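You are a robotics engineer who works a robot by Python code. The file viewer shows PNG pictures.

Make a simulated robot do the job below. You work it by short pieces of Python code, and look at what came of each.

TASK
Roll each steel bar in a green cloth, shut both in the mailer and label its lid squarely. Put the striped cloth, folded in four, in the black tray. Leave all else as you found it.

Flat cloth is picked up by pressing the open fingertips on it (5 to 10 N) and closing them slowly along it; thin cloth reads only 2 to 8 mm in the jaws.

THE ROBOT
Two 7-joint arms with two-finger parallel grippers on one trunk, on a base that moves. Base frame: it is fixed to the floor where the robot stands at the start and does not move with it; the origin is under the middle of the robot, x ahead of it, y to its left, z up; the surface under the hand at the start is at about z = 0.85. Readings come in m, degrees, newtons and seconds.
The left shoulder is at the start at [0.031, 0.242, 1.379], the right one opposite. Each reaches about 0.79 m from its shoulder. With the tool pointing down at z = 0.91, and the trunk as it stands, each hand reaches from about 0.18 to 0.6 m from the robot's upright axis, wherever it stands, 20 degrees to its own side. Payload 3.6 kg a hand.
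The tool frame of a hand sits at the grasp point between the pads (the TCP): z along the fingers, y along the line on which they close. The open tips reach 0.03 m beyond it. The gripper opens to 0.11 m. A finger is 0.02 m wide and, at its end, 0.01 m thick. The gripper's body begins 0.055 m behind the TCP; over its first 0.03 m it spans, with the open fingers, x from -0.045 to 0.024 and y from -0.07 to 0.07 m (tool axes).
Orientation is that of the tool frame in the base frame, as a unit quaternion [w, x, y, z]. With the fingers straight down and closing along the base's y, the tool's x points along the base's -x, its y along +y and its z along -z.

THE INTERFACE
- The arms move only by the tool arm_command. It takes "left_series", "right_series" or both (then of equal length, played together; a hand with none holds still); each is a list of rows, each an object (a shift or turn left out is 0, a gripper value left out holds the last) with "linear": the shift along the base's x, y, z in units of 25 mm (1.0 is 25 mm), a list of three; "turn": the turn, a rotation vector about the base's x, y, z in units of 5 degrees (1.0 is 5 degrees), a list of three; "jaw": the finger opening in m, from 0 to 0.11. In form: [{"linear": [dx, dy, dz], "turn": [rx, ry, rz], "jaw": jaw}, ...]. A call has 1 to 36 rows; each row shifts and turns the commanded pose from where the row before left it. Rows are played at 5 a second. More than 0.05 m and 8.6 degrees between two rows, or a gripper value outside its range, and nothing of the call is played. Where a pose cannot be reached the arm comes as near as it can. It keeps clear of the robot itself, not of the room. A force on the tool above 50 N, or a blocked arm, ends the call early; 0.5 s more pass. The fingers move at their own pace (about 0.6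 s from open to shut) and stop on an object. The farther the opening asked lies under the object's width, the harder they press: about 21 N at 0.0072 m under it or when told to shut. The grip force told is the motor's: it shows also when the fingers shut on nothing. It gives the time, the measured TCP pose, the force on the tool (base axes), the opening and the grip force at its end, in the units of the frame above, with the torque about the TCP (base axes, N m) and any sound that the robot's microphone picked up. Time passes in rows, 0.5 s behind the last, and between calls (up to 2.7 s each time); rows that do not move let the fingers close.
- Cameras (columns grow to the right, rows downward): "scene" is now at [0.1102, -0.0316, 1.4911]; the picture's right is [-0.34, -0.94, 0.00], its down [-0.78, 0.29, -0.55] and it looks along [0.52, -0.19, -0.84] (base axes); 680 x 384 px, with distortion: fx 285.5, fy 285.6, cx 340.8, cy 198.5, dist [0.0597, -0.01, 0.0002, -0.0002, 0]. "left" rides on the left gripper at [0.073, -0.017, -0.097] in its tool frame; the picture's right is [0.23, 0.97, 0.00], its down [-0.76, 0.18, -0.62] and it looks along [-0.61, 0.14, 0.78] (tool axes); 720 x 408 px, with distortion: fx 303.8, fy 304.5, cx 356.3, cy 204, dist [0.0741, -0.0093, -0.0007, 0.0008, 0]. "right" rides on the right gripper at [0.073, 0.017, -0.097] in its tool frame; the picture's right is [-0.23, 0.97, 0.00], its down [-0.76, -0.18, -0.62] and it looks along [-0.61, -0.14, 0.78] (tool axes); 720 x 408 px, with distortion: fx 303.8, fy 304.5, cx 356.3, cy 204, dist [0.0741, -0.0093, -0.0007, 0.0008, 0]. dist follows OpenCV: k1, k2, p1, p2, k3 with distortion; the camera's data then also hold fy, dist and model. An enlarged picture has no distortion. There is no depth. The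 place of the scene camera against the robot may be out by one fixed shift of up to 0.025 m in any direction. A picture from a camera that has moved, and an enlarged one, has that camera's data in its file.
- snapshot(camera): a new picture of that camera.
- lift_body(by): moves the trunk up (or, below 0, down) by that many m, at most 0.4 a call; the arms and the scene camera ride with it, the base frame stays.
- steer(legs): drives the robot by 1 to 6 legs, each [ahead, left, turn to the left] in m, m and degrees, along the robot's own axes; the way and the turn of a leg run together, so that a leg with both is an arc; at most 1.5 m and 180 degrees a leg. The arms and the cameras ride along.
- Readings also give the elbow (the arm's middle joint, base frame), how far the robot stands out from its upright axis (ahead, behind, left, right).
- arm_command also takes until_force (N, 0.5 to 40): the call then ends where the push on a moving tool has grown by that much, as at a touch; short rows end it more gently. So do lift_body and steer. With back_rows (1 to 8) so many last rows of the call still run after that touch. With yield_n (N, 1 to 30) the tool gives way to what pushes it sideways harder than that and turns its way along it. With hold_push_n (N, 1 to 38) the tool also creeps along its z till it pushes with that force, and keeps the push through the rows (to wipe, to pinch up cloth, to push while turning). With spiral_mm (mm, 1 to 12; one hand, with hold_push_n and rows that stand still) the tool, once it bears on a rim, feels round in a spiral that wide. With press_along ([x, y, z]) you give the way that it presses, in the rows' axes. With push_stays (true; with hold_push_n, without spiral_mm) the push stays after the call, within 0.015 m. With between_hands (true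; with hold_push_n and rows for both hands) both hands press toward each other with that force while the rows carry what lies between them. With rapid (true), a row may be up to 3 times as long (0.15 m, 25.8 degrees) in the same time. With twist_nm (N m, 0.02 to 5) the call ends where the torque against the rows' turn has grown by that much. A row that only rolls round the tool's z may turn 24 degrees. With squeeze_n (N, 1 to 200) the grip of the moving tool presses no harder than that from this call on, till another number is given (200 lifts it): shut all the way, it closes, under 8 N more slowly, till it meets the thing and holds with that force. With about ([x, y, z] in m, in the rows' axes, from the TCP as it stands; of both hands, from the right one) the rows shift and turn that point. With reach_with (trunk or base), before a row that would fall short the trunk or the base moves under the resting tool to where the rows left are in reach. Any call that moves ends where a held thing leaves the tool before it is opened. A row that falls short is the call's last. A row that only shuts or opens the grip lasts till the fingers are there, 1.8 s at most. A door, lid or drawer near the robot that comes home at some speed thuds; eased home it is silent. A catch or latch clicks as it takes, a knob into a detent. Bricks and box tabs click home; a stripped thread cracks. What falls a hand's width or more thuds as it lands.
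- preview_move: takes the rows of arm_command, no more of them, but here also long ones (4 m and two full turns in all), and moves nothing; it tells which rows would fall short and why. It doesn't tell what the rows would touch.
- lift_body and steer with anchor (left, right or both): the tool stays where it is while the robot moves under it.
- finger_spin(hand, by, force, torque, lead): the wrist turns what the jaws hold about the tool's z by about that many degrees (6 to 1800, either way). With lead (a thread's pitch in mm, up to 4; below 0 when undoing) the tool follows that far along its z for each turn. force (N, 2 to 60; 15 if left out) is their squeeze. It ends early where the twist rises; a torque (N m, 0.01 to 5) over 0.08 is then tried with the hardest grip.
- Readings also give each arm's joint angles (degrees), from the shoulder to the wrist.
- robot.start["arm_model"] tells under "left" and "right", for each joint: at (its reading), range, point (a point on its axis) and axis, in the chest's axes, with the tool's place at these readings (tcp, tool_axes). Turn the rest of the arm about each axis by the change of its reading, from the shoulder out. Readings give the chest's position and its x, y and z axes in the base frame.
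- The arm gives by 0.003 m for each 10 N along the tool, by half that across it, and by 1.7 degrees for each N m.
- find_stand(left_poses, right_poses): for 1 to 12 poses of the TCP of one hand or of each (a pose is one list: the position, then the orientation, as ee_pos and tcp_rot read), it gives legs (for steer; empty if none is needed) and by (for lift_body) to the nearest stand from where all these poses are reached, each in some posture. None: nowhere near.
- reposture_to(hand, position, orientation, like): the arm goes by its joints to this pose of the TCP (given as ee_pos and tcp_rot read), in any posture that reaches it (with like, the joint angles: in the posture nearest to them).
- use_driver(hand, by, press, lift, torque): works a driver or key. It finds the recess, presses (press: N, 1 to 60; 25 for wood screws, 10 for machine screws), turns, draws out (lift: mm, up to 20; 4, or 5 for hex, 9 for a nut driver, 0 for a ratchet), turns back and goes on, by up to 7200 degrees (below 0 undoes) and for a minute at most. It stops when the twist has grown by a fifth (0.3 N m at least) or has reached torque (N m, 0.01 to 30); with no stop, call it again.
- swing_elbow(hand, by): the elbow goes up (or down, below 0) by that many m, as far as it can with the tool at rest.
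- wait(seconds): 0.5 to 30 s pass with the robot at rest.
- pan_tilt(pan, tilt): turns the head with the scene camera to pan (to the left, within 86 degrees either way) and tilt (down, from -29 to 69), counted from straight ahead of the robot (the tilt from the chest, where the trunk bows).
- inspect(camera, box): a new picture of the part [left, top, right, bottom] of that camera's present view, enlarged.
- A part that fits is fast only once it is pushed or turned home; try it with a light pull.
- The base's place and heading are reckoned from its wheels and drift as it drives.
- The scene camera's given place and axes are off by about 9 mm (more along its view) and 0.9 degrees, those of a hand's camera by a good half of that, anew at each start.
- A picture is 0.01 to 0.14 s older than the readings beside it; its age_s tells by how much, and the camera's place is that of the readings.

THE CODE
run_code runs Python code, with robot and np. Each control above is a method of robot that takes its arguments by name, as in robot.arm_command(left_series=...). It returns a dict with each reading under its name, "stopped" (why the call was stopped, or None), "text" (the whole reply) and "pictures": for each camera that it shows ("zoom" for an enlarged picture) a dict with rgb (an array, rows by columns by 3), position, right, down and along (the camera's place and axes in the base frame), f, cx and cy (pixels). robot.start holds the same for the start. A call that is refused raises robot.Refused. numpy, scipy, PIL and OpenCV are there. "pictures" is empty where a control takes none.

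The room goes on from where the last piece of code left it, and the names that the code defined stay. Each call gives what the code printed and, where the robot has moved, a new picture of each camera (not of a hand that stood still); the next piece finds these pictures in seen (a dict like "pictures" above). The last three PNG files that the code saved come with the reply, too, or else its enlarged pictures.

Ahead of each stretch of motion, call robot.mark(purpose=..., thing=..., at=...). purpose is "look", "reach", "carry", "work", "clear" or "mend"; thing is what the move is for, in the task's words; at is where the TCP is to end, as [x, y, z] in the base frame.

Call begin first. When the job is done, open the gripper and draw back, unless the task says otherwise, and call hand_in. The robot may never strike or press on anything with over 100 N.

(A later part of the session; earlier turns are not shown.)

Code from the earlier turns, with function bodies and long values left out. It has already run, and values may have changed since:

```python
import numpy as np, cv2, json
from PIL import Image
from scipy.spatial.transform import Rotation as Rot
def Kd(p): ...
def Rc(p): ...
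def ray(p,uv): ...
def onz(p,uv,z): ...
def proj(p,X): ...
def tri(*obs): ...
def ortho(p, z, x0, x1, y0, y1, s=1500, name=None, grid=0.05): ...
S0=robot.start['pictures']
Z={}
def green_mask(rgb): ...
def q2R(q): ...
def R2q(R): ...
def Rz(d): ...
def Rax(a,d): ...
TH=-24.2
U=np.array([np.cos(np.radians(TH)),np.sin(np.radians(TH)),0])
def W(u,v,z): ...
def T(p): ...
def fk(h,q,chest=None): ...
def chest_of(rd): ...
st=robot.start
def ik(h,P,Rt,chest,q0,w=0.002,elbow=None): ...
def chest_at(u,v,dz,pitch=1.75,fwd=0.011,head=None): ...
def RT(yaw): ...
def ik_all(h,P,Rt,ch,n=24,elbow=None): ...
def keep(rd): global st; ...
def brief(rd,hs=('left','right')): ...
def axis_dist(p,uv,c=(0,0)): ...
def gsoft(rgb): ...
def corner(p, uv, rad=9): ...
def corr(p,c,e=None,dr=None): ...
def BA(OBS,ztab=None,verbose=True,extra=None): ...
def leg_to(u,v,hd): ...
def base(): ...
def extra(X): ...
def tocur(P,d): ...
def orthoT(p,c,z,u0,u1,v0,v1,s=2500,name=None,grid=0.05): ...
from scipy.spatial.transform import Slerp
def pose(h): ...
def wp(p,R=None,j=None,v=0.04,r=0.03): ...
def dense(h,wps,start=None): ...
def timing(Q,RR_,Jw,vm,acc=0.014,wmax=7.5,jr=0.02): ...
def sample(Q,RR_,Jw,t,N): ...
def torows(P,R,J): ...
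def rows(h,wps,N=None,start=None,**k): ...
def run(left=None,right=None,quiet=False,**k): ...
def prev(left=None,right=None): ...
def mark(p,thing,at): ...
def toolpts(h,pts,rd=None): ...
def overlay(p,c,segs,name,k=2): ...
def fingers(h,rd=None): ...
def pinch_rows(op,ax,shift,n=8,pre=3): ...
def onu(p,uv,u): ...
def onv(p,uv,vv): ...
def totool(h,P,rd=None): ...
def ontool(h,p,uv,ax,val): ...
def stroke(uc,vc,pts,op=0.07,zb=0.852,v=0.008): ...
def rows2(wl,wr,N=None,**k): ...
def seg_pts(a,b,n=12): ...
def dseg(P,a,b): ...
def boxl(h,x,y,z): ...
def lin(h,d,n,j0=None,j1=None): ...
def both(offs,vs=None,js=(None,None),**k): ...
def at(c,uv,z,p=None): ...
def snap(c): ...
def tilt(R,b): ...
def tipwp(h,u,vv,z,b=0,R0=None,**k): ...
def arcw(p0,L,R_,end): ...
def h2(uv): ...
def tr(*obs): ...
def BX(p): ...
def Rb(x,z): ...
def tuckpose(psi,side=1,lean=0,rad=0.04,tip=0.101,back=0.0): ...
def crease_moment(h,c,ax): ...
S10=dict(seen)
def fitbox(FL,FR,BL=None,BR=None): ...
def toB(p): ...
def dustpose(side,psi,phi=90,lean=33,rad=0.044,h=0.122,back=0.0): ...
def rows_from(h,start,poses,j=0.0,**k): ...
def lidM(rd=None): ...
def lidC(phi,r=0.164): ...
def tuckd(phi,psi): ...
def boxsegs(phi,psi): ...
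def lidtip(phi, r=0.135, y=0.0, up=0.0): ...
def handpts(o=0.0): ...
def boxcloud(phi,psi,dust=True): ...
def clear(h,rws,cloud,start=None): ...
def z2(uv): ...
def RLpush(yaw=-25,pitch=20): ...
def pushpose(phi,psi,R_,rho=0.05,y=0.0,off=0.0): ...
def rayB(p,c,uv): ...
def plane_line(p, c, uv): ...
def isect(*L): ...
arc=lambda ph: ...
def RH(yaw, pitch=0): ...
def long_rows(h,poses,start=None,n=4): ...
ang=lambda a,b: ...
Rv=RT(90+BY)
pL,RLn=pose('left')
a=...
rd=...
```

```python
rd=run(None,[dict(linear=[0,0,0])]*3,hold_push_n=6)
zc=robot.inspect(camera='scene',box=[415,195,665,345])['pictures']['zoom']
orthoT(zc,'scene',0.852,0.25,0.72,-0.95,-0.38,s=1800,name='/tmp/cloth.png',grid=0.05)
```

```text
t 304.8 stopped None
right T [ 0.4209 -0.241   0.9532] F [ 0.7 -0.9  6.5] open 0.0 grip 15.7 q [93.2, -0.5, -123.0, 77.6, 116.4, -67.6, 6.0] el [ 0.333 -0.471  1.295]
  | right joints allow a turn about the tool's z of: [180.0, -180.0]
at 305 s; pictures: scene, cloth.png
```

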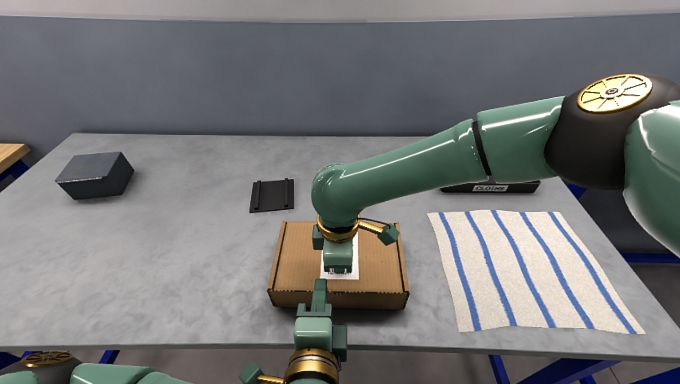

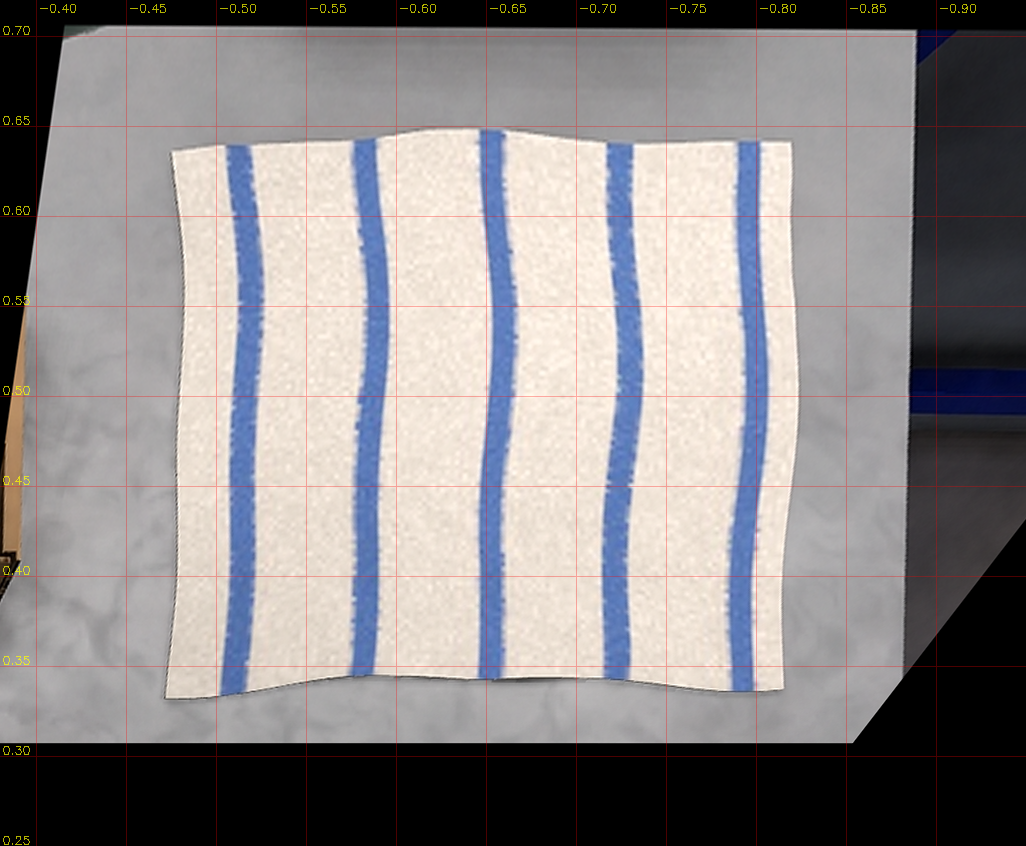

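```python
Image.fromarray(cv2.resize(S10['rgb'] if 'rgb' in S10 else S10['scene']['rgb'],None,fx=2,fy=2,interpolation=cv2.INTER_CUBIC)).save('/tmp/a.png')
Image.fromarray(Z['str_s']['rgb']).save('/tmp/b.png')
zt_=robot.inspect(camera='scene',box=[420,140,580,230])['pictures']['zoom'];Image.fromarray(zt_['rgb']).save('/tmp/c.png')
def P7(p,R_): return list(W(*p))+list(R2q(R_))
for u_,z_,b_ in [(0.865,0.89,0),(0.865,0.89,20),(0.865,0.89,40),(0.89,1.03,45),(0.89,1.03,60)]:
    r_=robot.find_stand(left_poses=[P7((u_,-0.63,z_),tilt(RT(-90),b_))],right_poses=[P7((u_,-0.755,z_),tilt(RT(90),b_))])
    print(u_,z_,b_,r_.get('legs'),r_.get('by'),r_['text'][:200])
print(base())
```

```text
0.865 0.89 0 None None legs: None
by: None
0.865 0.89 20 None None legs: None
by: None
0.865 0.89 40 [[0.225, -0.3, 0.0], [0.0, 0.0, -15.0]] -0.1 legs: [[0.225, -0.3, 0.0], [0.0, 0.0, -15.0]]
by: -0.1
0.89 1.03 45 [[0.225, -0.3, 0.0], [0.0, 0.0, -15.0]] -0.1 legs: [[0.225, -0.3, 0.0], [0.0, 0.0, -15.0]]
by: -0.1
0.89 1.03 60 [[0.225, -0.3, 0.0], [0.0, 0.0, -15.0]] -0.1 legs: [[0.225, -0.3, 0.0], [0.0, 0.0, -15.0]]
by: -0.1
(array([-0.0196, -0.2564]), 0.0)
at 305 s; pictures: scene, a.png, b.png, c.png
```

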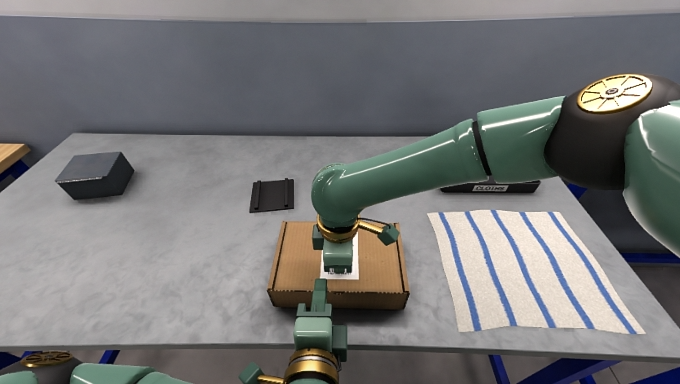

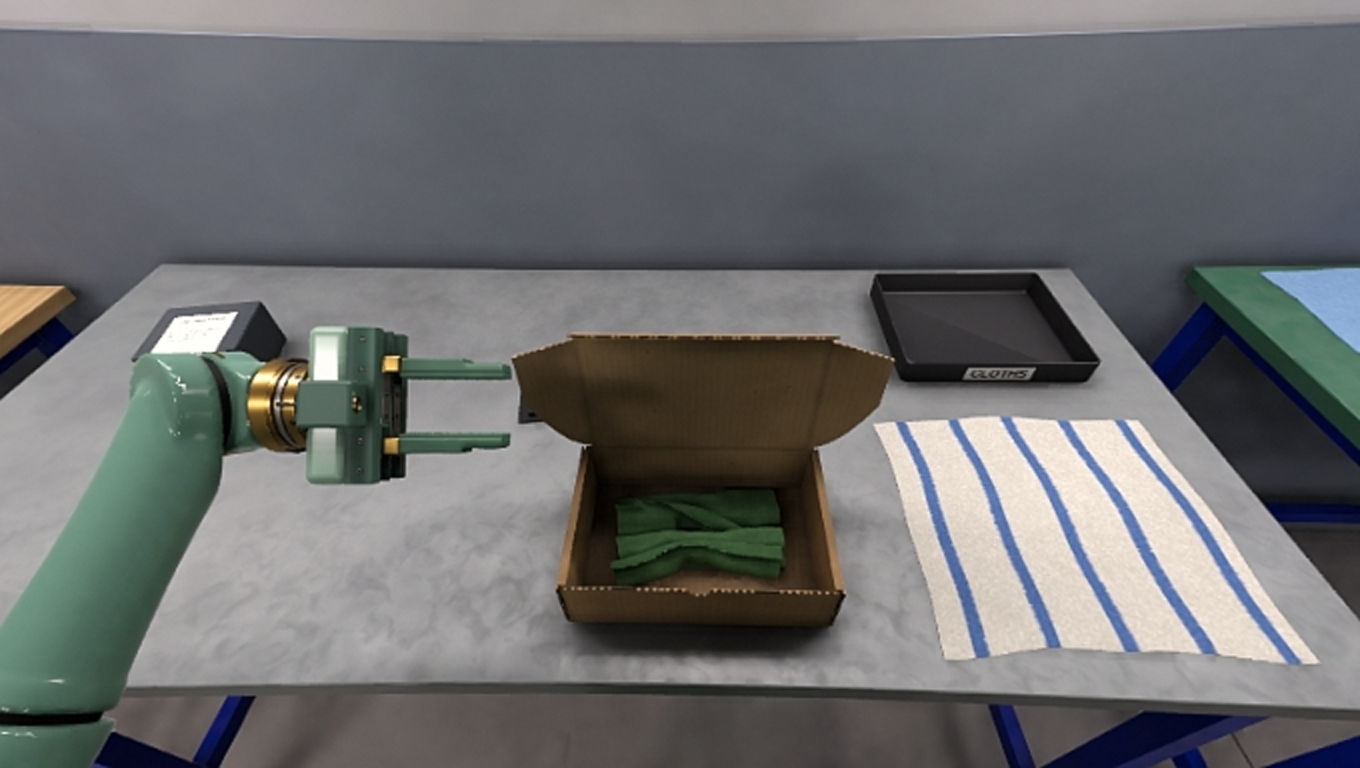

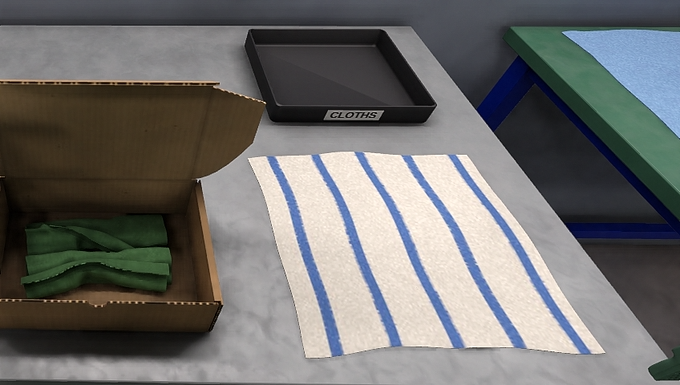

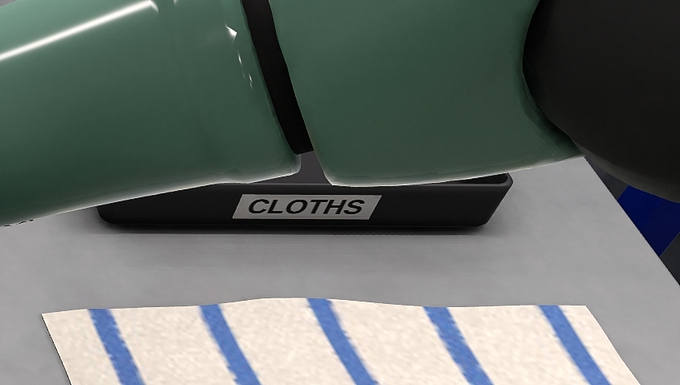

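```python
P=Z['str_s']
print('bottom',at('scene',(274,122),.8505,P),at('scene',(426,123),.8505,P))
for zt in (0.885,0.89,0.895):
    print(zt,[at('scene',uv,zt,P).round(3).tolist() for uv in [(277,106),(437,106),(384,29),(248,29)]])
print('floor far',at('scene',(257,45),.854,P),at('scene',(377,45),.854,P))
print('table corner',at('scene',(411,26),.8505,P))
S11=snap('scene')
orthoT(S11,'scene',0.0,-0.2,1.2,-1.5,0.0,s=600,name='/tmp/floor.png',grid=0.1)
for k in ('S0','S1','S2'):
    s_=globals()[k];print(k,type(s_),list(s_.keys())[:4])
s_=S0['scene'] if 'scene' in S0 else S0
orthoT(s_,'scene',0.0,-0.4,1.2,-1.6,0.0,s=550,name='/tmp/floor0.png',grid=0.1)
Image.fromarray(cv2.resize(s_['rgb'],None,fx=2,fy=2,interpolation=cv2.INTER_CUBIC)).save('/tmp/a.png')
```

```text
bottom [ 0.7184 -0.538   0.8505] [ 0.7147 -0.7907  0.8505]
0.885 [[0.721, -0.534, 0.885], [0.719, -0.794, 0.885], [0.939, -0.8, 0.885], [0.942, -0.538, 0.885]]
0.89 [[0.715, -0.531, 0.89], [0.714, -0.789, 0.89], [0.932, -0.795, 0.89], [0.934, -0.535, 0.89]]
0.895 [[0.71, -0.529, 0.895], [0.708, -0.783, 0.895], [0.924, -0.79, 0.895], [0.927, -0.532, 0.895]]
floor far [ 0.9321 -0.5603  0.854 ] [ 0.9301 -0.7957  0.854 ]
table corner [ 1.0007 -0.8962  0.8505]
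S0 <class 'dict'> ['scene', 'right', 'left']
S1 <class 'dict'> ['scene', 'right', 'left']
S2 <class 'dict'> ['scene', 'right', 'left']
at 305 s; pictures: floor.png, floor0.png, a.png
```

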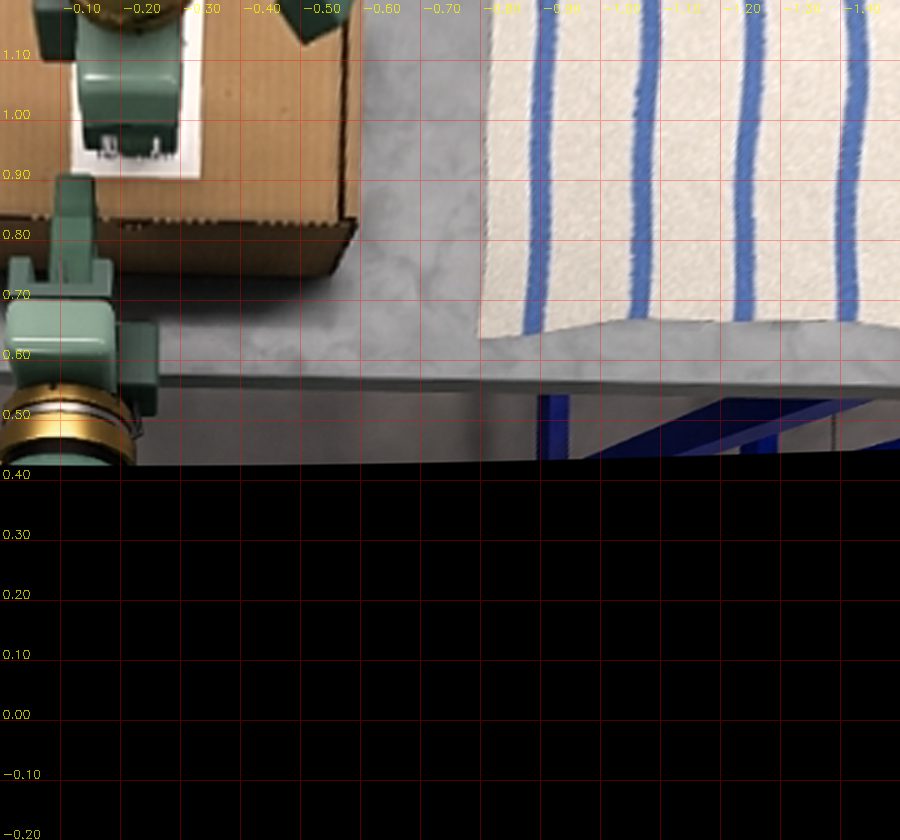

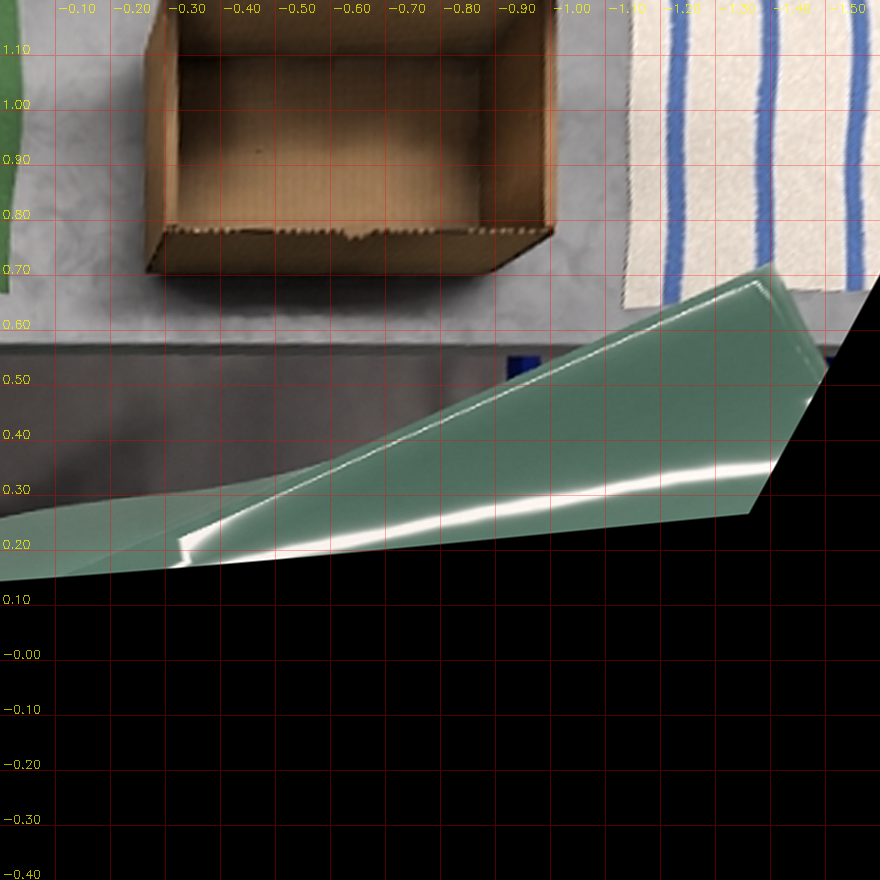

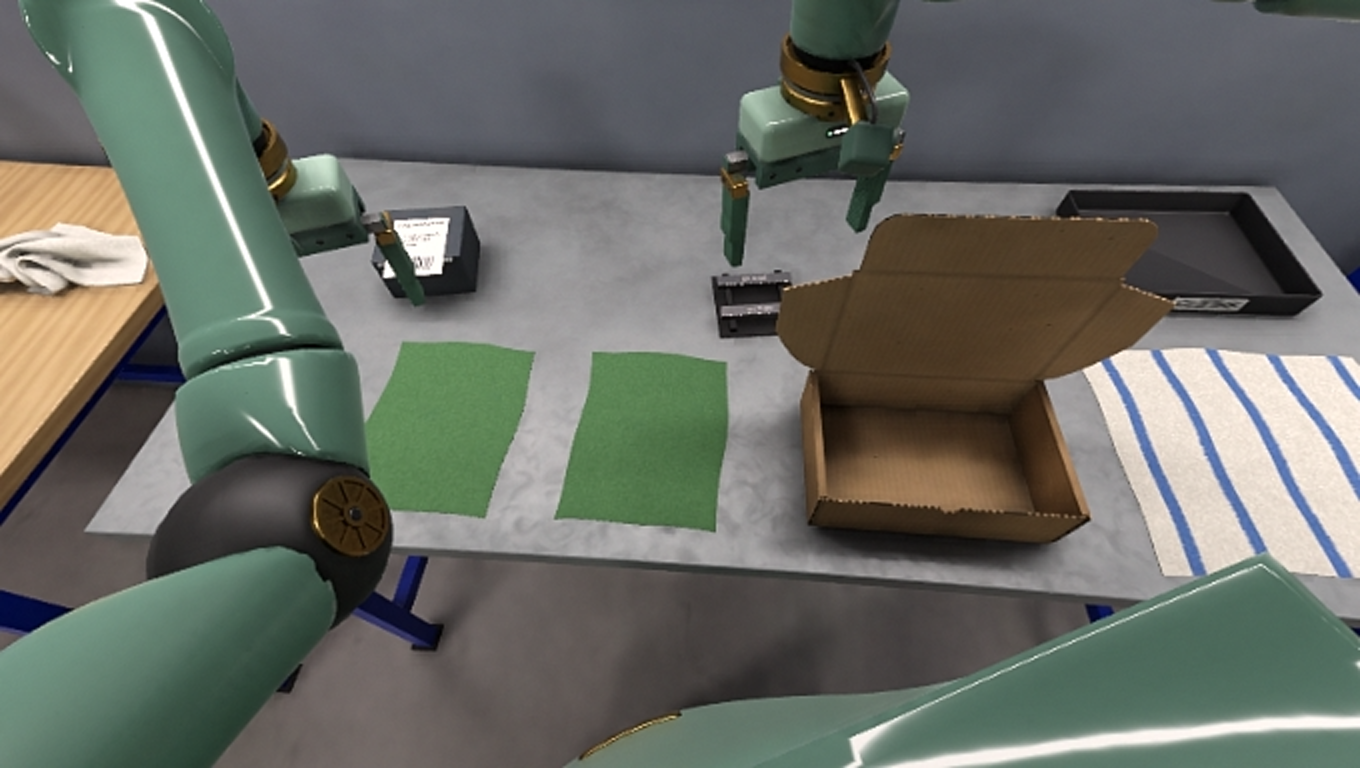

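```python
import re
for b_ in (0,30):
  for u_ in np.arange(0.58,0.86,0.03):
    t=robot.preview_move(right_series=long_rows('right',[(np.array([0.45,-0.5,1.0]),Rv),(np.array([u_,-0.5,0.89]),tilt(Rv,b_))],n=3))['text']
    m=re.search(r'short by [\d.]+ m.*',t);print(b_,round(u_+0.0196,3),m.group(0)[:170] if m else t[:60])
print(robot.start['text'][:1500])
```

```text
0 0.6 every row is in reach
0 0.63 short by 0.031 m and 0.0 degrees; the last pose is in reach with the trunk moved by -0.15 m; with reach_with the robot looks for a place from which the rows are in reach)
0 0.66 short by 0.06 m and 0.0 degrees; the last pose is in reach with the trunk moved by -0.25 m; with reach_with the robot looks for a place from which the rows are in reach)
0 0.69 short by 0.006 m and 0.0 degrees; the last pose is in reach with the trunk moved by -0.3 m; with reach_with the robot looks for a place from which the rows are in reach)
0 0.72 short by 0.024 m and 0.0 degrees; the last pose is in reach with the trunk moved by -0.25 m; with reach_with the robot looks for a place from which the rows are in reach)
0 0.75 short by 0.044 m and 0.0 degrees; the last pose is in reach with the trunk moved by -0.35 m; with reach_with the robot looks for a place from which the rows are in reach)
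0 0.78 short by 0.063 m and 0.0 degrees; no clear posture reaches the last pose from here; it does with the base 0.1 m ahead and 0.0 to the left and the trunk moved by -0.3; wit
0 0.81 short by 0.082 m and 0.0 degrees; no clear posture reaches the last pose from here; it does with the base 0.2 m ahead and 0.0 to the left and the trunk moved by -0.15; wi
0 0.84 short by 0.1 m and 0.0 degrees; no clear posture reaches the last pose from here; it does with the base 0.2 m ahead and 0.0 to the left and the trunk moved by -0.3; with 
0 0.87 short by 0.12 m and 0.0 degrees; no clear posture reaches the last pose from here; it does with the base 0.2 m ahead and 0.0 to the left and the trunk moved by -0.3; with
30 0.6 every row is in reach
30 0.63 every row is in reach
30 0.66 every row is in reach
30 0.69 short by 0.01 m and 1.0 degrees; the last pose is in reach with the trunk moved by -0.1 m; with reach_with the robot looks for a place from which the rows are in reach)
30 0.72 short by 0.046 m and 5.0 degrees; the last pose is in reach with the trunk moved by -0.15 m; with reach_with the robot looks for a place from which the rows are in reach)
30 0.75 short by 0.08 m and 8.0 degrees; the last pose is in reach with the trunk moved by -0.2 m; with reach_with the robot looks for a place from which the rows are in reach)
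30 0.78 short by 0.005 m and 0.0 degrees; the last pose is in reach with the trunk moved by -0.3 m; with reach_with the robot looks for a place from which the rows are in reach)
30 0.81 short by 0.029 m and 2.0 degrees; the last pose is in reach with the trunk moved by -0.35 m; with reach_with the robot looks for a place from which the rows are in reach)
30 0.84 short by 0.054 m and 4.0 degrees; the last pose is in reach with the trunk moved by -0.3 m; with reach_with the robot looks for a place from which the rows are in reach)
30 0.87 short by 0.076 m and 5.0 degrees; the last pose is in reach with the trunk moved by -0.4 m; with reach_with the robot looks for a place from which the rows are in reach)
t: 0.0
left_ee_pos: [0.5396, 0.1388, 1.1313]
left_tcp_rot: [0.0, 0.001, 1.0, -0.002]
left_contact_force: [0.4, 0.4, -0.9]
left_ft_torque: [-0.01, 0.0, 0.02]
left_opening: 0.11
left_gripper_force: 0.1
left_joint angles: [51.3, -22.6, 13.5, 71.4, 42.9, -160.5, 65.8]
left_elbow: [0.2735, 0.1303, 1.2132]
right_ee_pos: [0.4525, -0.2527, 1.1655]
right_tcp_rot: [-0.001, 0.0, 1.0, -0.001]
right_contact_force: [0.5, 0.8, 0.8]
right_ft_torque: [0.03, 0.0, -0.02]
right_opening: 0.1101
right_gripper_force: 0.1
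right_joint angles: [94.8, 50.0, -98.5, 102.3, -120.4, 100.6, -158.9]
right_elbow: [0.2537, -0.4618, 1.3857]
trunk travel left (down, up): [-0.493, 0.27]
robot x, y, heading: [-0.0009, 0.0027, 0.1]
stands out: [0.596, 0.27, 0.311, 0.532]
chest position: [0.0109, 0.0003, 1.3792]
chest axes: [[0.9995, 0.0, -0.0305], [0.0, 1.0, 0.0001], [0.0305, -0.0001, 0.9995]]
head pan, tilt: [-20.2, 56.7]
at 305 s; pictures: scene
```

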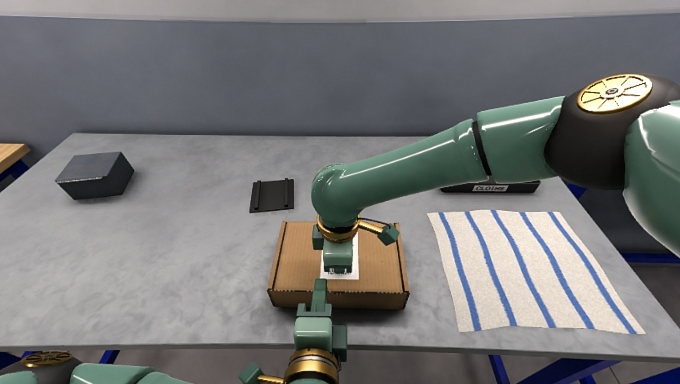

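```python
pR,RRn=pose('right');pL,RLn=pose('left')
print(pL,np.degrees(Rot.from_matrix(RT(0)@RLn.T).magnitude()))
qL=st['left_joint angles'];qR=st['right_joint angles']
def segd(a,b,c,d):
    A=np.linspace(a,b,12);B=np.linspace(c,d,12);return np.linalg.norm(A[:,None]-B[None],axis=2).min()
def chain(h,PRs,ch,q0):
    out=[];q=q0
    for P_,R_ in PRs:
        q,e_,a_,pts=ik(h,W(*P_),R_,ch,q);out.append((q,e_,a_,np.array([T(x) for x in pts]),P_))
    return out
def study(bu,bv,hd,PL_,PR_,dz=-0.0665,pitch=3.4,fwd=0.02,qs=None,verbose=False):
    ch=chest_at(bu,bv,dz,pitch,fwd,TH+hd)
    L=chain('left',PL_,ch,qs[0] if qs else [80,10,-110,80,100,-80,60]);R_=chain('right',PR_,ch,qs[1] if qs else [95,10,-120,80,120,-72,0])
    dm=[];tm=[]
    for l,r in zip(L,R_):
        sl=[l[3][0],l[3][3],l[3][5],l[4]];sr=[r[3][0],r[3][3],r[3][5],r[4]]
        dm.append(min(segd(sl[i],sl[i+1],sr[j],sr[j+1]) for i in range(3) for j in range(3)))
        tm.append(min(segd(s[i],s[i+1],np.array([bu+fwd*0.5,bv,0.8]),np.array([bu+fwd,bv,1.379+dz])) for s in (sl,sr) for i in (1,2)))
        if verbose: print(np.round(l[0]).astype(int),round(l[1],3),l[3][3].round(2),np.round(r[0]).astype(int),round(r[1],3),r[3][3].round(2))
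    print(f'stand {bu} {bv} {hd}: errL {max(x[1] for x in L):.3f} errR {max(x[1] for x in R_):.3f} minq4 {min(x[0][3] for x in L):.0f} {min(x[0][3] for x in R_):.0f} arms {min(dm):.3f} torso {min(tm):.3f}')
arc1=[(-0.812,0.882),(-0.76,0.98),(-0.646,1.03),(-0.53,0.98),(-0.48,0.89)]
near=[(np.array([0.362,v_,z_]),RT(0)) for v_,z_ in arc1];far=[(np.array([0.615,v_,z_]),RT(0)) for v_,z_ in arc1]
print('right far')
for s_ in [(0.03,-0.55,0),(0.06,-0.55,0),(0.06,-0.60,10),(0.03,-0.62,15)]: study(*s_,near,far)
print('left far')
for s_ in [(0.03,-0.65,0),(0.03,-0.65,-15),(0.03,-0.62,-25),(0.05,-0.55,-35),(0.03,-0.6,-35),(0.03,-0.7,-10)]: study(*s_,far,near)
```

```text
[ 0.3353 -0.209   0.9795] 112.60964324192742
right far
stand 0.03 -0.55 0: errL 0.049 errR 0.039 minq4 59 11 arms 0.121 torso 0.253
stand 0.06 -0.55 0: errL 0.046 errR 0.025 minq4 62 16 arms 0.155 torso 0.241
stand 0.06 -0.6 10: errL 0.042 errR 0.018 minq4 67 11 arms 0.166 torso 0.221
stand 0.03 -0.62 15: errL 0.048 errR 0.026 minq4 66 11 arms 0.166 torso 0.227
left far
stand 0.03 -0.65 0: errL 0.074 errR 0.000 minq4 16 57 arms 0.115 torso 0.274
stand 0.03 -0.65 -15: errL 0.046 errR 0.036 minq4 4 66 arms 0.087 torso 0.233
stand 0.03 -0.62 -25: errL 0.063 errR 0.044 minq4 4 70 arms 0.102 torso 0.213
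stand 0.05 -0.55 -35: errL 0.082 errR 0.026 minq4 4 73 arms 0.105 torso 0.198
stand 0.03 -0.6 -35: errL 0.080 errR 0.055 minq4 4 74 arms 0.101 torso 0.187
stand 0.03 -0.7 -10: errL 0.039 errR 0.050 minq4 4 65 arms 0.080 torso 0.237
at 305 s; pictures: none, as the robot has not moved
```

```python
study(0.06,-0.55,0,near,far,verbose=True)
study(0.03,-0.65,-15,far,near,verbose=True)
study(0.03,-0.62,-25,far,near,verbose=True)
def fs(PL_,PR_):
    r_=robot.find_stand(left_poses=[P7(*x) for x in PL_],right_poses=[P7(*x) for x in PR_]);L=r_.get('legs')
    if L is None: print('none');return
    b=base()[0].copy();hd=0
    for l in L: b=b+(Rz(hd)@np.array([l[0],l[1],0]))[:2];hd+=l[2]
    print('stand',b.round(3),hd,'by',r_['by'])
fs(near,far);fs(far,near)
```

```text
[ 50 -21 -90  62  71 -88 111] 0.046 [ 0.3  -0.45  1.12] [  83   21 -128   50  129  -61   41] 0.0 [ 0.39 -0.88  1.24]
[  65  -21  -90   71   95 -106  126] 0.013 [ 0.35 -0.45  1.18] [  98   21 -130   66  131  -67   55] 0.0 [ 0.4  -0.88  1.32]
[  76   -4  -92   98  110 -112  139] 0.0 [ 0.39 -0.36  1.22] [  99   10 -122   62  133  -78   68] 0.0 [ 0.41 -0.82  1.33]
[  69   18  -94  115   99 -109  133] 0.0 [ 0.38 -0.24  1.19] [  86  -14 -120   29  136  -83   65] 0.0 [ 0.39 -0.69  1.26]
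[ 59  26 -98 111  82 -98 120] 0.0 [ 0.34 -0.2   1.14] [ 68 -21 -90  16  95 -76  61] 0.025 [ 0.35 -0.65  1.19]
stand 0.06 -0.55 0: errL 0.046 errR 0.025 minq4 62 16 arms 0.155 torso 0.241
[ 69 -16 -85  11  92 -72  65] 0.036 [ 0.36 -0.61  1.19] [  85   15 -127   98   91  -63   94] 0.0 [ 0.28 -1.03  1.25]
[ 78 -14 -75  11  97 -93  68] 0.001 [ 0.38 -0.6   1.24] [  98    9 -121  107  104  -70  101] 0.0 [ 0.3  -1.    1.32]
[  83   -7  -75    4  109 -109   62] 0.033 [ 0.41 -0.57  1.27] [  94   -5 -107   96  114  -87  112] 0.0 [ 0.32 -0.92  1.3 ]
[  78    5  -79    4  114 -106   48] 0.046 [ 0.42 -0.51  1.23] [  64  -21  -90   74   96 -110  114] 0.008 [ 0.28 -0.82  1.17]
[ 69  10 -85   4 114 -89  35] 0.034 [ 0.41 -0.48  1.18] [ 48 -21 -90  66  72 -94 101] 0.036 [ 0.23 -0.81  1.11]
stand 0.03 -0.65 -15: errL 0.046 errR 0.036 minq4 4 66 arms 0.087 torso 0.233
[ 70 -10 -89  11 101 -74  68] 0.023 [ 0.38 -0.61  1.19] [  88    5 -130   90   98  -58   79] 0.0 [ 0.24 -0.99  1.26]
[ 79 -10 -85   4 110 -95  68] 0.011 [ 0.4  -0.62  1.24] [ 101    1 -125   99  110  -64   87] 0.0 [ 0.25 -0.97  1.33]
[  83    0  -83    4  120 -114   67] 0.048 [ 0.43 -0.57  1.26] [  93  -10 -106   92  115  -88  103] 0.0 [ 0.27 -0.91  1.3 ]
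[  77   12  -82    4  121 -111   52] 0.063 [ 0.46 -0.51  1.23] [  61  -21  -90   78   92 -109  107] 0.019 [ 0.24 -0.83  1.16]
[ 67  17 -83   4 118 -93  38] 0.052 [ 0.44 -0.47  1.18] [ 44 -21 -90  70  68 -95  94] 0.044 [ 0.19 -0.81  1.1 ]
stand 0.03 -0.62 -25: errL 0.063 errR 0.044 minq4 4 70 arms 0.102 torso 0.213
none
none
at 305 s; pictures: scene
```

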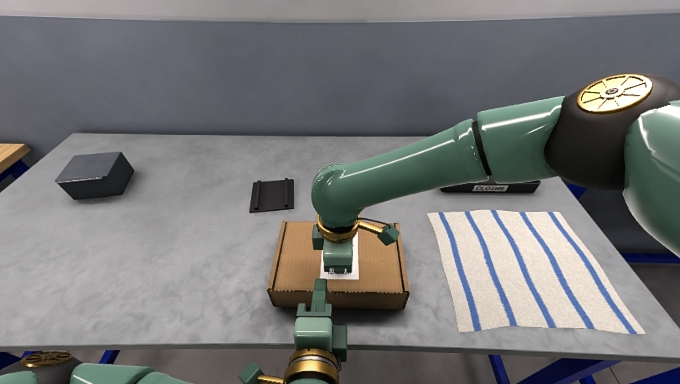

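```python
import time,itertools
SEED={'left':[[80,10,-110,80,100,-80,90],[60,-10,-90,60,80,-90,110]],'right':[[95,10,-120,80,120,-72,70],[65,-10,-90,60,90,-90,90]]}
def best(h,P_,R_,ch):
    o=None
    for q0 in SEED[h]:
        q,e_,a_,pts=ik(h,W(*P_),R_,ch,q0)
        if o is None or e_<o[1]-1e-4: o=(q,e_,a_,np.array([T(x) for x in pts]),P_)
        if e_<5e-4: break
    return o
def study2(bu,bv,hd,PL_,PR_,dz=-0.0665,pitch=3.4,fwd=0.02,verbose=False):
    ch=chest_at(bu,bv,dz,pitch,fwd,TH+hd);E=[];dm=[];tm=[];mq=[]
    for pl_,pr_ in zip(PL_,PR_):
        l=best('left',*pl_,ch);r=best('right',*pr_,ch);E+=[l[1],r[1]];mq+=[(l[0][1],l[0][3]),(r[0][1],r[0][3])]
        sl=[l[3][0],l[3][3],l[3][5],l[4]];sr=[r[3][0],r[3][3],r[3][5],r[4]]
        dm.append(min(segd(sl[i],sl[i+1],sr[j],sr[j+1]) for i in range(3) for j in range(3)))
        tm.append(min(segd(s[i],s[i+1],np.array([bu+fwd*0.5,bv,0.8]),np.array([bu+fwd,bv,1.379+dz])) for s in (sl,sr) for i in (1,2)))
        if verbose: print(np.round(l[0]).astype(int),round(l[1],3),l[3][3].round(2),np.round(r[0]).astype(int),round(r[1],3),r[3][3].round(2))
    return max(E),min(dm),min(tm),np.min(mq,axis=0).round(0).tolist()
t0=time.time();res=[]
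n3=[near[0],near[4]];f3=[far[0],far[4]]
for bu,bv,hd in itertools.product((-0.04,0.0,0.04,0.08),(-0.5,-0.55,-0.6,-0.65,-0.7),(-45,-30,-15,0,15)):
    PL_,PR_=(f3,n3) if hd<0 else (n3,f3)
    res.append(((bu,bv,hd),study2(bu,bv,hd,PL_,PR_,dz=-0.15,pitch=5.5,fwd=0.035)))
    if time.time()-t0>100: break
print(len(res),time.time()-t0)
for r_ in sorted(res,key=lambda x:x[1][0])[:15]: print(r_[0],np.round(r_[1][:3],3),r_[1][3])
```

```text
100 96.08905243873596
(0.08, -0.6, -15) [0.011 0.189 0.233] [-21.0, 18.0]
(0.08, -0.55, -30) [0.012 0.198 0.213] [-21.0, 27.0]
(0.08, -0.7, 15) [0.013 0.198 0.244] [-21.0, 19.0]
(0.08, -0.6, 0) [0.013 0.186 0.256] [-21.0, 30.0]
(0.08, -0.5, -30) [0.018 0.206 0.244] [-21.0, 11.0]
(0.04, -0.55, -30) [0.02  0.191 0.239] [-21.0, 11.0]
(0.08, -0.5, -45) [0.02  0.2   0.198] [-21.0, 48.0]
(0.08, -0.65, 15) [0.024 0.208 0.226] [-21.0, 34.0]
(0.04, -0.6, -15) [0.026 0.18  0.259] [-21.0, 13.0]
(0.04, -0.7, 15) [0.028 0.182 0.257] [-21.0, 14.0]
(0.04, -0.65, 15) [0.028 0.17  0.25 ] [-21.0, 11.0]
(0.08, -0.65, -15) [0.029 0.2   0.227] [-21.0, 36.0]
(0.0, -0.55, -30) [0.029 0.182 0.26 ] [-21.0, 11.0]
(0.04, -0.6, 0) [0.029 0.171 0.276] [-21.0, 25.0]
(0.04, -0.5, -30) [0.031 0.198 0.267] [-21.0, 11.0]
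at 305 s; pictures: none, as the robot has not moved
```

```python
mark('look','striped cloth and the floor beside the table leg',pose('right')[0])
rd=keep(robot.pan_tilt(pan=-15,tilt=64))
S12=snap('scene');Image.fromarray(cv2.resize(S12['rgb'],None,fx=2,fy=2,interpolation=cv2.INTER_CUBIC)).save('/tmp/a.png')
orthoT(S12,'scene',0.0,-0.3,0.8,-1.4,0.3,s=600,name='/tmp/floor.png',grid=0.1)
```

```text
at 306 s; pictures: scene, a.png, floor.png
```

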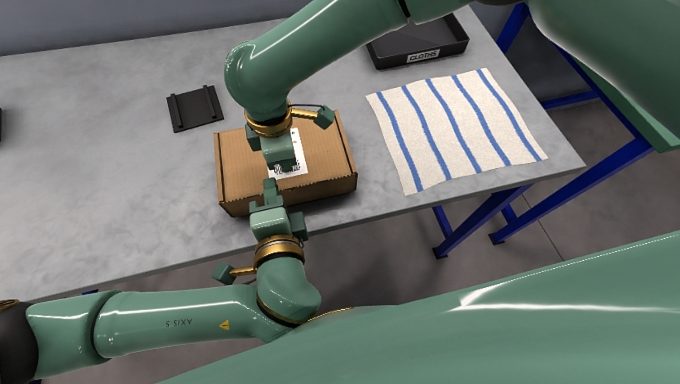

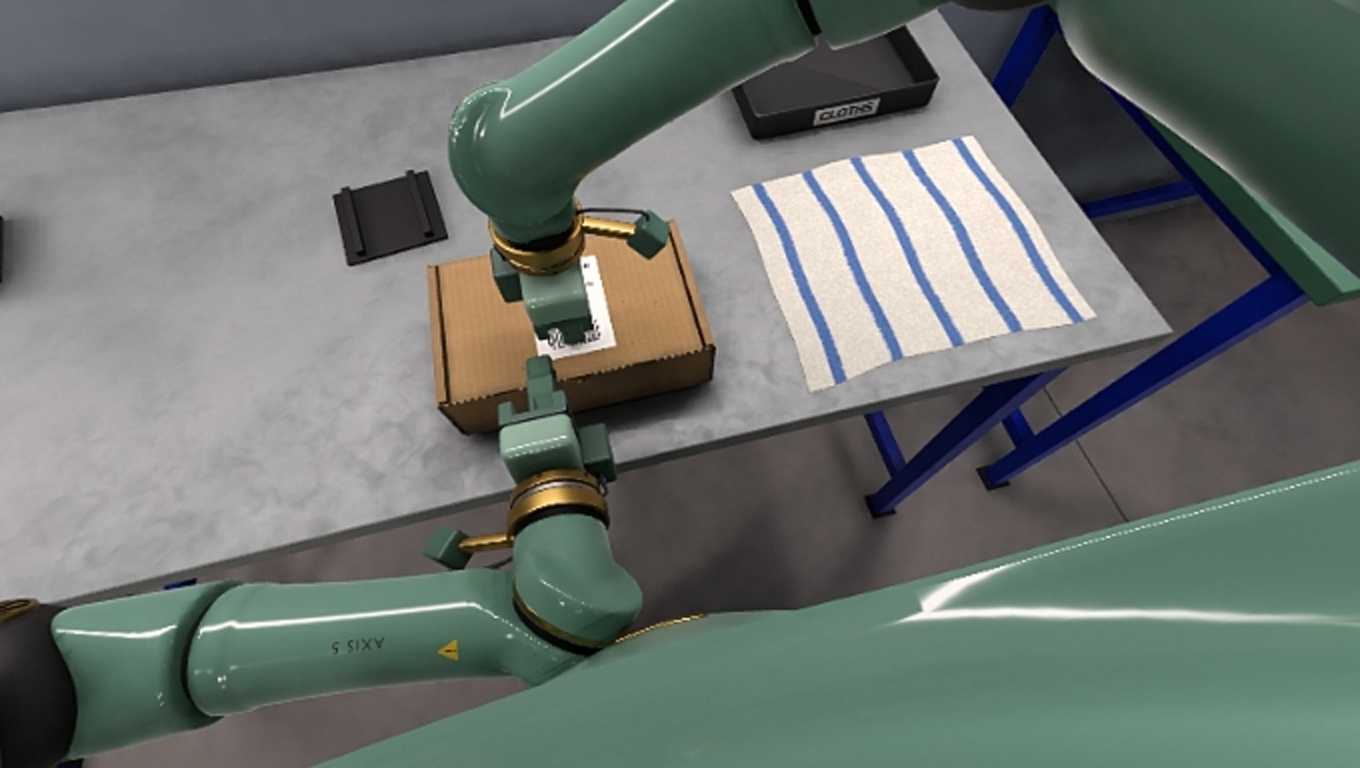

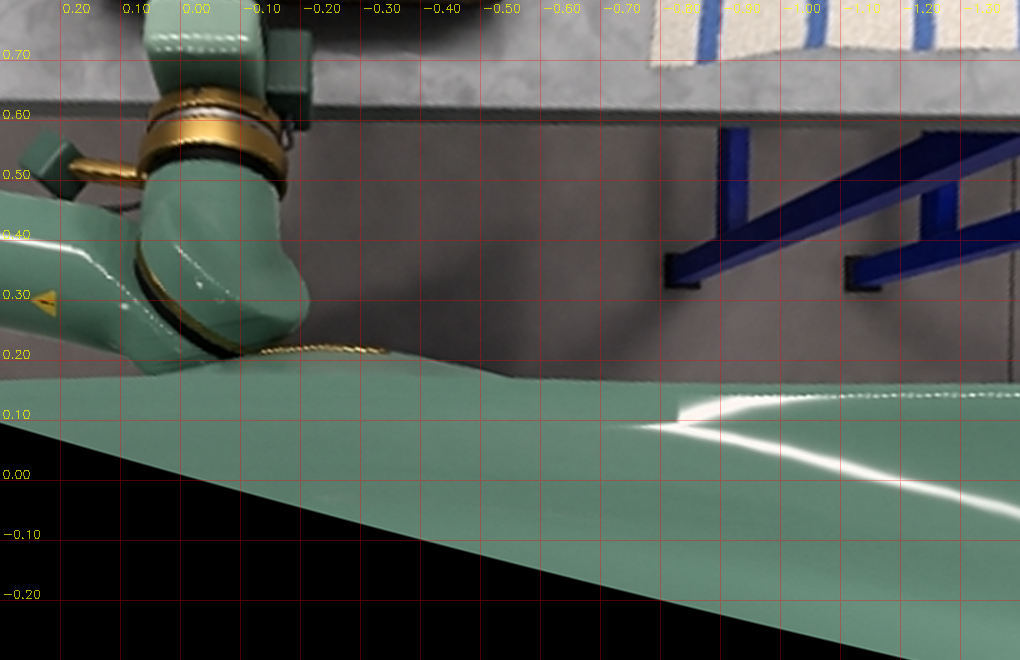

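```python
def leanv(R_,b): return Rax(U,-b)@R_    # top of the hand leans to the left (+v)
def fold1(lean_far=15,lp=0):
    arc=[(-0.810,0.882),(-0.76,0.98),(-0.646,1.03),(-0.53,0.98),(-0.48,0.89)]
    nr=[(np.array([0.365,v_,z_]),leanv(RT(0),lp if i==0 else 8)) for i,(v_,z_) in enumerate(arc)]
    fr=[(np.array([0.612-0.03*np.sin(np.radians(lean_far*i/4)),v_,z_]),tilt(RT(0),lean_far*i/4)) for i,(v_,z_) in enumerate(arc)]
    return nr,fr
print(T(leanv(RT(0),10)[:,2]))
for kw in (dict(),dict(dz=-0.15,pitch=5.5,fwd=0.035)):
  for s_ in [(0.09,-0.60,0),(0.09,-0.62,0),(0.08,-0.64,0),(0.06,-0.66,0),(0.08,-0.62,-5)]:
    print(kw.get('dz'),s_,study2(*s_,*fold1(),**kw))
study2(0.08,-0.64,0,*fold1(),verbose=True,dz=-0.15,pitch=5.5,fwd=0.035)
```

```text
[ 0.     -0.1736 -0.9848]
None (0.09, -0.6, 0) (np.float64(0.015025661244686572), np.float64(0.16658268352401653), np.float64(0.23167456762317656), [-21.0, 32.0])
None (0.09, -0.62, 0) (np.float64(0.017587465319031815), np.float64(0.17026455048575934), np.float64(0.23279789446397847), [-21.0, 34.0])
None (0.08, -0.64, 0) (np.float64(0.030559449937588412), np.float64(0.1719869310683865), np.float64(0.26525110553882003), [-21.0, 34.0])
None (0.06, -0.66, 0) (np.float64(0.047876347246470746), np.float64(0.16609616794056775), np.float64(0.2831466040236301), [-21.0, 32.0])
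None (0.08, -0.62, -5) (np.float64(0.03618303756470938), np.float64(0.1614398982335664), np.float64(0.26682137734047506), [-21.0, 37.0])
-0.15 (0.09, -0.6, 0) (np.float64(0.012362100040758104), np.float64(0.17812673364724455), np.float64(0.2410449995215339), [-21.0, 50.0])
-0.15 (0.09, -0.62, 0) (np.float64(0.0018516565755751595), np.float64(0.17699976337793294), np.float64(0.2402470212429469), [-21.0, 42.0])
-0.15 (0.08, -0.64, 0) (np.float64(0.012148301905835497), np.float64(0.1772420221794194), np.float64(0.2510694424000675), [-21.0, 42.0])
-0.15 (0.06, -0.66, 0) (np.float64(0.027803469205565885), np.float64(0.1763809558026484), np.float64(0.2732302300562959), [-21.0, 37.0])
-0.15 (0.08, -0.62, -5) (np.float64(0.018546862994931905), np.float64(0.1760981469958138), np.float64(0.2502349171008815), [-21.0, 46.0])
[  78  -20 -105   80  104  -94  132] 0.0 [ 0.4  -0.53  1.14] [  96   24 -122   77  118  -69   69] 0.0 [ 0.43 -0.98  1.22]
[  98   -6 -102  105  109  -83  136] 0.0 [ 0.44 -0.46  1.23] [ 108   21 -120   85  123  -76   81] 0.0 [ 0.43 -0.97  1.28]
[ 109   14 -103  127  114  -79  134] 0.0 [ 0.44 -0.35  1.29] [ 110    6 -114   77  127  -82   91] 0.0 [ 0.44 -0.89  1.3 ]
[  94   40 -103  140  103  -88  127] 0.0 [ 0.39 -0.22  1.22] [ 102  -16 -117   53  124  -79   91] 0.0 [ 0.43 -0.77  1.25]
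[  82   50 -111  136   83  -80  115] 0.0 [ 0.35 -0.18  1.16] [ 75 -21 -90  42  82 -85  92] 0.012 [ 0.4  -0.74  1.13]
at 306 s; pictures: none, as the robot has not moved
```

```python
R180=RT(180)
dC=np.array([0.085,-0.615,0])-np.r_[base()[0],0]
pR,RRn=pose('right');pL,RLn=pose('left')
mid=lambda A,B,s: Slerp([0,1],Rot.from_matrix([A,B]))(s).as_matrix()
tL=np.array([0.37,-0.775,1.04])-dC;tR=np.array([0.61,-0.79,1.04])-dC
wl=[wp(pL+[0.0,0.0,0.025],mid(RLn,R180,0.06),0.01,v=0.02,r=0.02),wp([0.33,-0.27,1.05],mid(RLn,R180,0.55),0.02,r=0.06),wp(tL,R180,0.025)]
wr=[wp(pR+[0.003,0,0.035],mid(RRn,R180,0.02),0.003,v=0.02,r=0.025),wp([0.50,-0.36,1.04],mid(RRn,R180,0.55),0.015,r=0.05),wp(tR,R180,0.025)]
a,b=rows2(wl,wr);t=prev(a,b);print([c[0] for c in clear('left',a,boxcloud(0,90))],[c[0] for c in clear('right',b,boxcloud(0,90))])
if 'every row' in t:
    mark('reach','striped cloth',tL)
    rd=run(a,b)
    zs=robot.inspect(camera='scene',box=[200,95,380,230])['pictures']['zoom']
```

```text
preview 18 rows: left hand would fall short: row 2, 3, 4, 5, 6, 7, 8, 9, 10, 11, 12, 13, 14, 15, 16, 17, 18 (row 2: the arm would meet the robot's body; short by 0.014 m and 4.0 degrees; another posture of the arm reaches the last pose; with reach_with the robot looks for a place from which the rows are in reach)
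[42, 54, 58, 62, 67, 72, 78, 83, 88, 92, 97, 102, 106, 111, 117, 122, 127, 129] [10, 28, 35, 43, 50, 56, 63, 70, 76, 80, 82, 83, 84, 84, 85, 87, 88, 89]
at 306 s; pictures: scene
```

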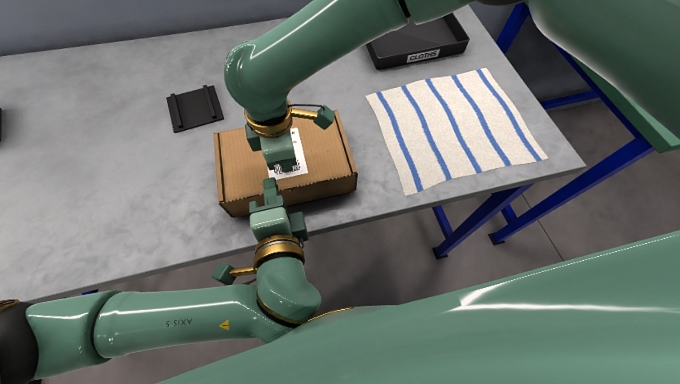

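```python
for v1,v2 in (([0.02,0.015,0.03],[0.37,-0.19,1.05]),([0.03,0.03,0.03],[0.39,-0.15,1.05])):
    wl=[wp(pL+v1,mid(RLn,R180,0.04),0.01,v=0.02,r=0.02),wp(v2,mid(RLn,R180,0.6),0.02,r=0.06),wp(tL+[0.01,0,0],R180,0.025)]
    wr=[wp(pR+[0.012,-0.01,0.04],mid(RRn,R180,0.02),0.003,v=0.02,r=0.025),wp([0.50,-0.38,1.04],mid(RRn,R180,0.55),0.015,r=0.05),wp(tR,R180,0.025)]
    a,b=rows2(wl,wr);t=prev(a,b);print([c[0] for c in clear('left',a,boxcloud(0,90))],[c[0] for c in clear('right',b,boxcloud(0,90))])
    if 'every row' in t: break
if 'every row' in t:
    mark('reach','striped cloth',tL)
    rd=run(a,b)
    zs=robot.inspect(camera='scene',box=[200,95,380,230])['pictures']['zoom']
```

```text
preview 19 rows: every row is in reach
[40, 51, 59, 61, 63, 65, 68, 71, 74, 77, 80, 85, 90, 93, 98, 105, 112, 118, 122] [9, 26, 37, 43, 49, 54, 59, 65, 70, 75, 79, 81, 83, 84, 84, 85, 87, 89, 89]
t 310.3 stopped None
left T [ 0.2749 -0.4154  1.042 ] F [-0.9 -0.5 -0.3] open 0.0249 grip 0.0 q [87.5, -16.7, -99.7, 85.4, 115.1, -98.1, -47.2] el [ 0.311 -0.134  1.278]
right T [ 0.5062 -0.4299  1.0385] F [1.  0.3 0.1] open 0.0239 grip 0.0 q [91.7, 29.7, -103.0, 80.4, 118.0, -91.1, -102.2] el [ 0.308 -0.629  1.296]
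  | left joints allow a turn about the tool's z of: [140.0, -230.0]
  | right joints allow a turn about the tool's z of: [290.0, -70.0]
at 310 s; pictures: scene, right, left, 469_zoom.png
```

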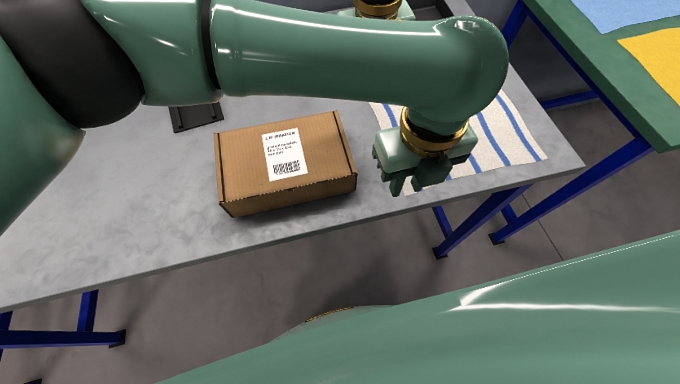

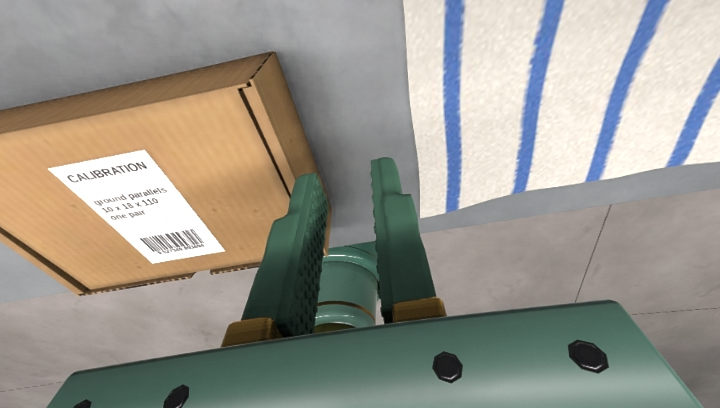

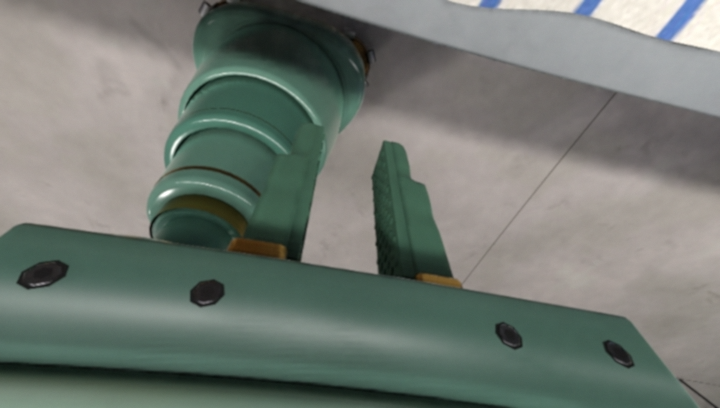

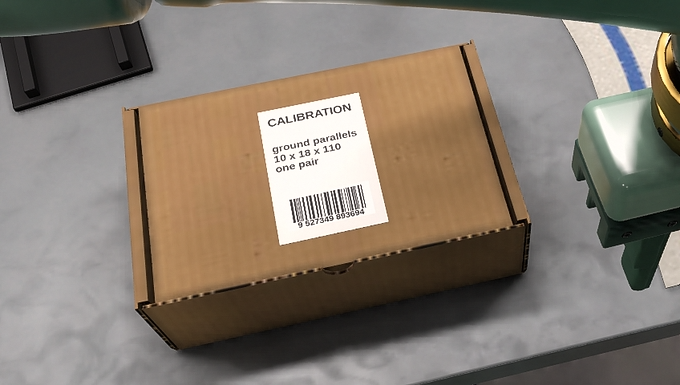

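```python
zb=robot.inspect(camera='left',box=[160,0,420,150])['pictures']['zoom']
orthoT(zb,'left',0.07,-0.3,0.35,-0.65,0.1,s=1100,name='/tmp/floor.png',grid=0.05);Image.fromarray(zb['rgb']).save('/tmp/a.png');print(base())
zq=robot.inspect(camera='scene',box=[200,95,380,230])['pictures']['zoom']
orthoT(zq,'scene',0.925,0.35,0.58,-0.40,-0.08,s=3000,name='/tmp/lid.png',grid=None)
Lq=np.array([at('scene',uv,0.925,zq) for uv in [(279,245),(389,222),(358,93),(257,112)]]);print(np.array([toB(p) for p in Lq]).round(4))
```

```text
(array([-0.0196, -0.2564]), 0.0)
[[-0.1487  0.0354 -0.001 ]
 [-0.1491 -0.0408 -0.001 ]
 [-0.0325 -0.0398 -0.001 ]
 [-0.0316  0.0361 -0.001 ]]
at 310 s; pictures: floor.png, a.png, lid.png
```

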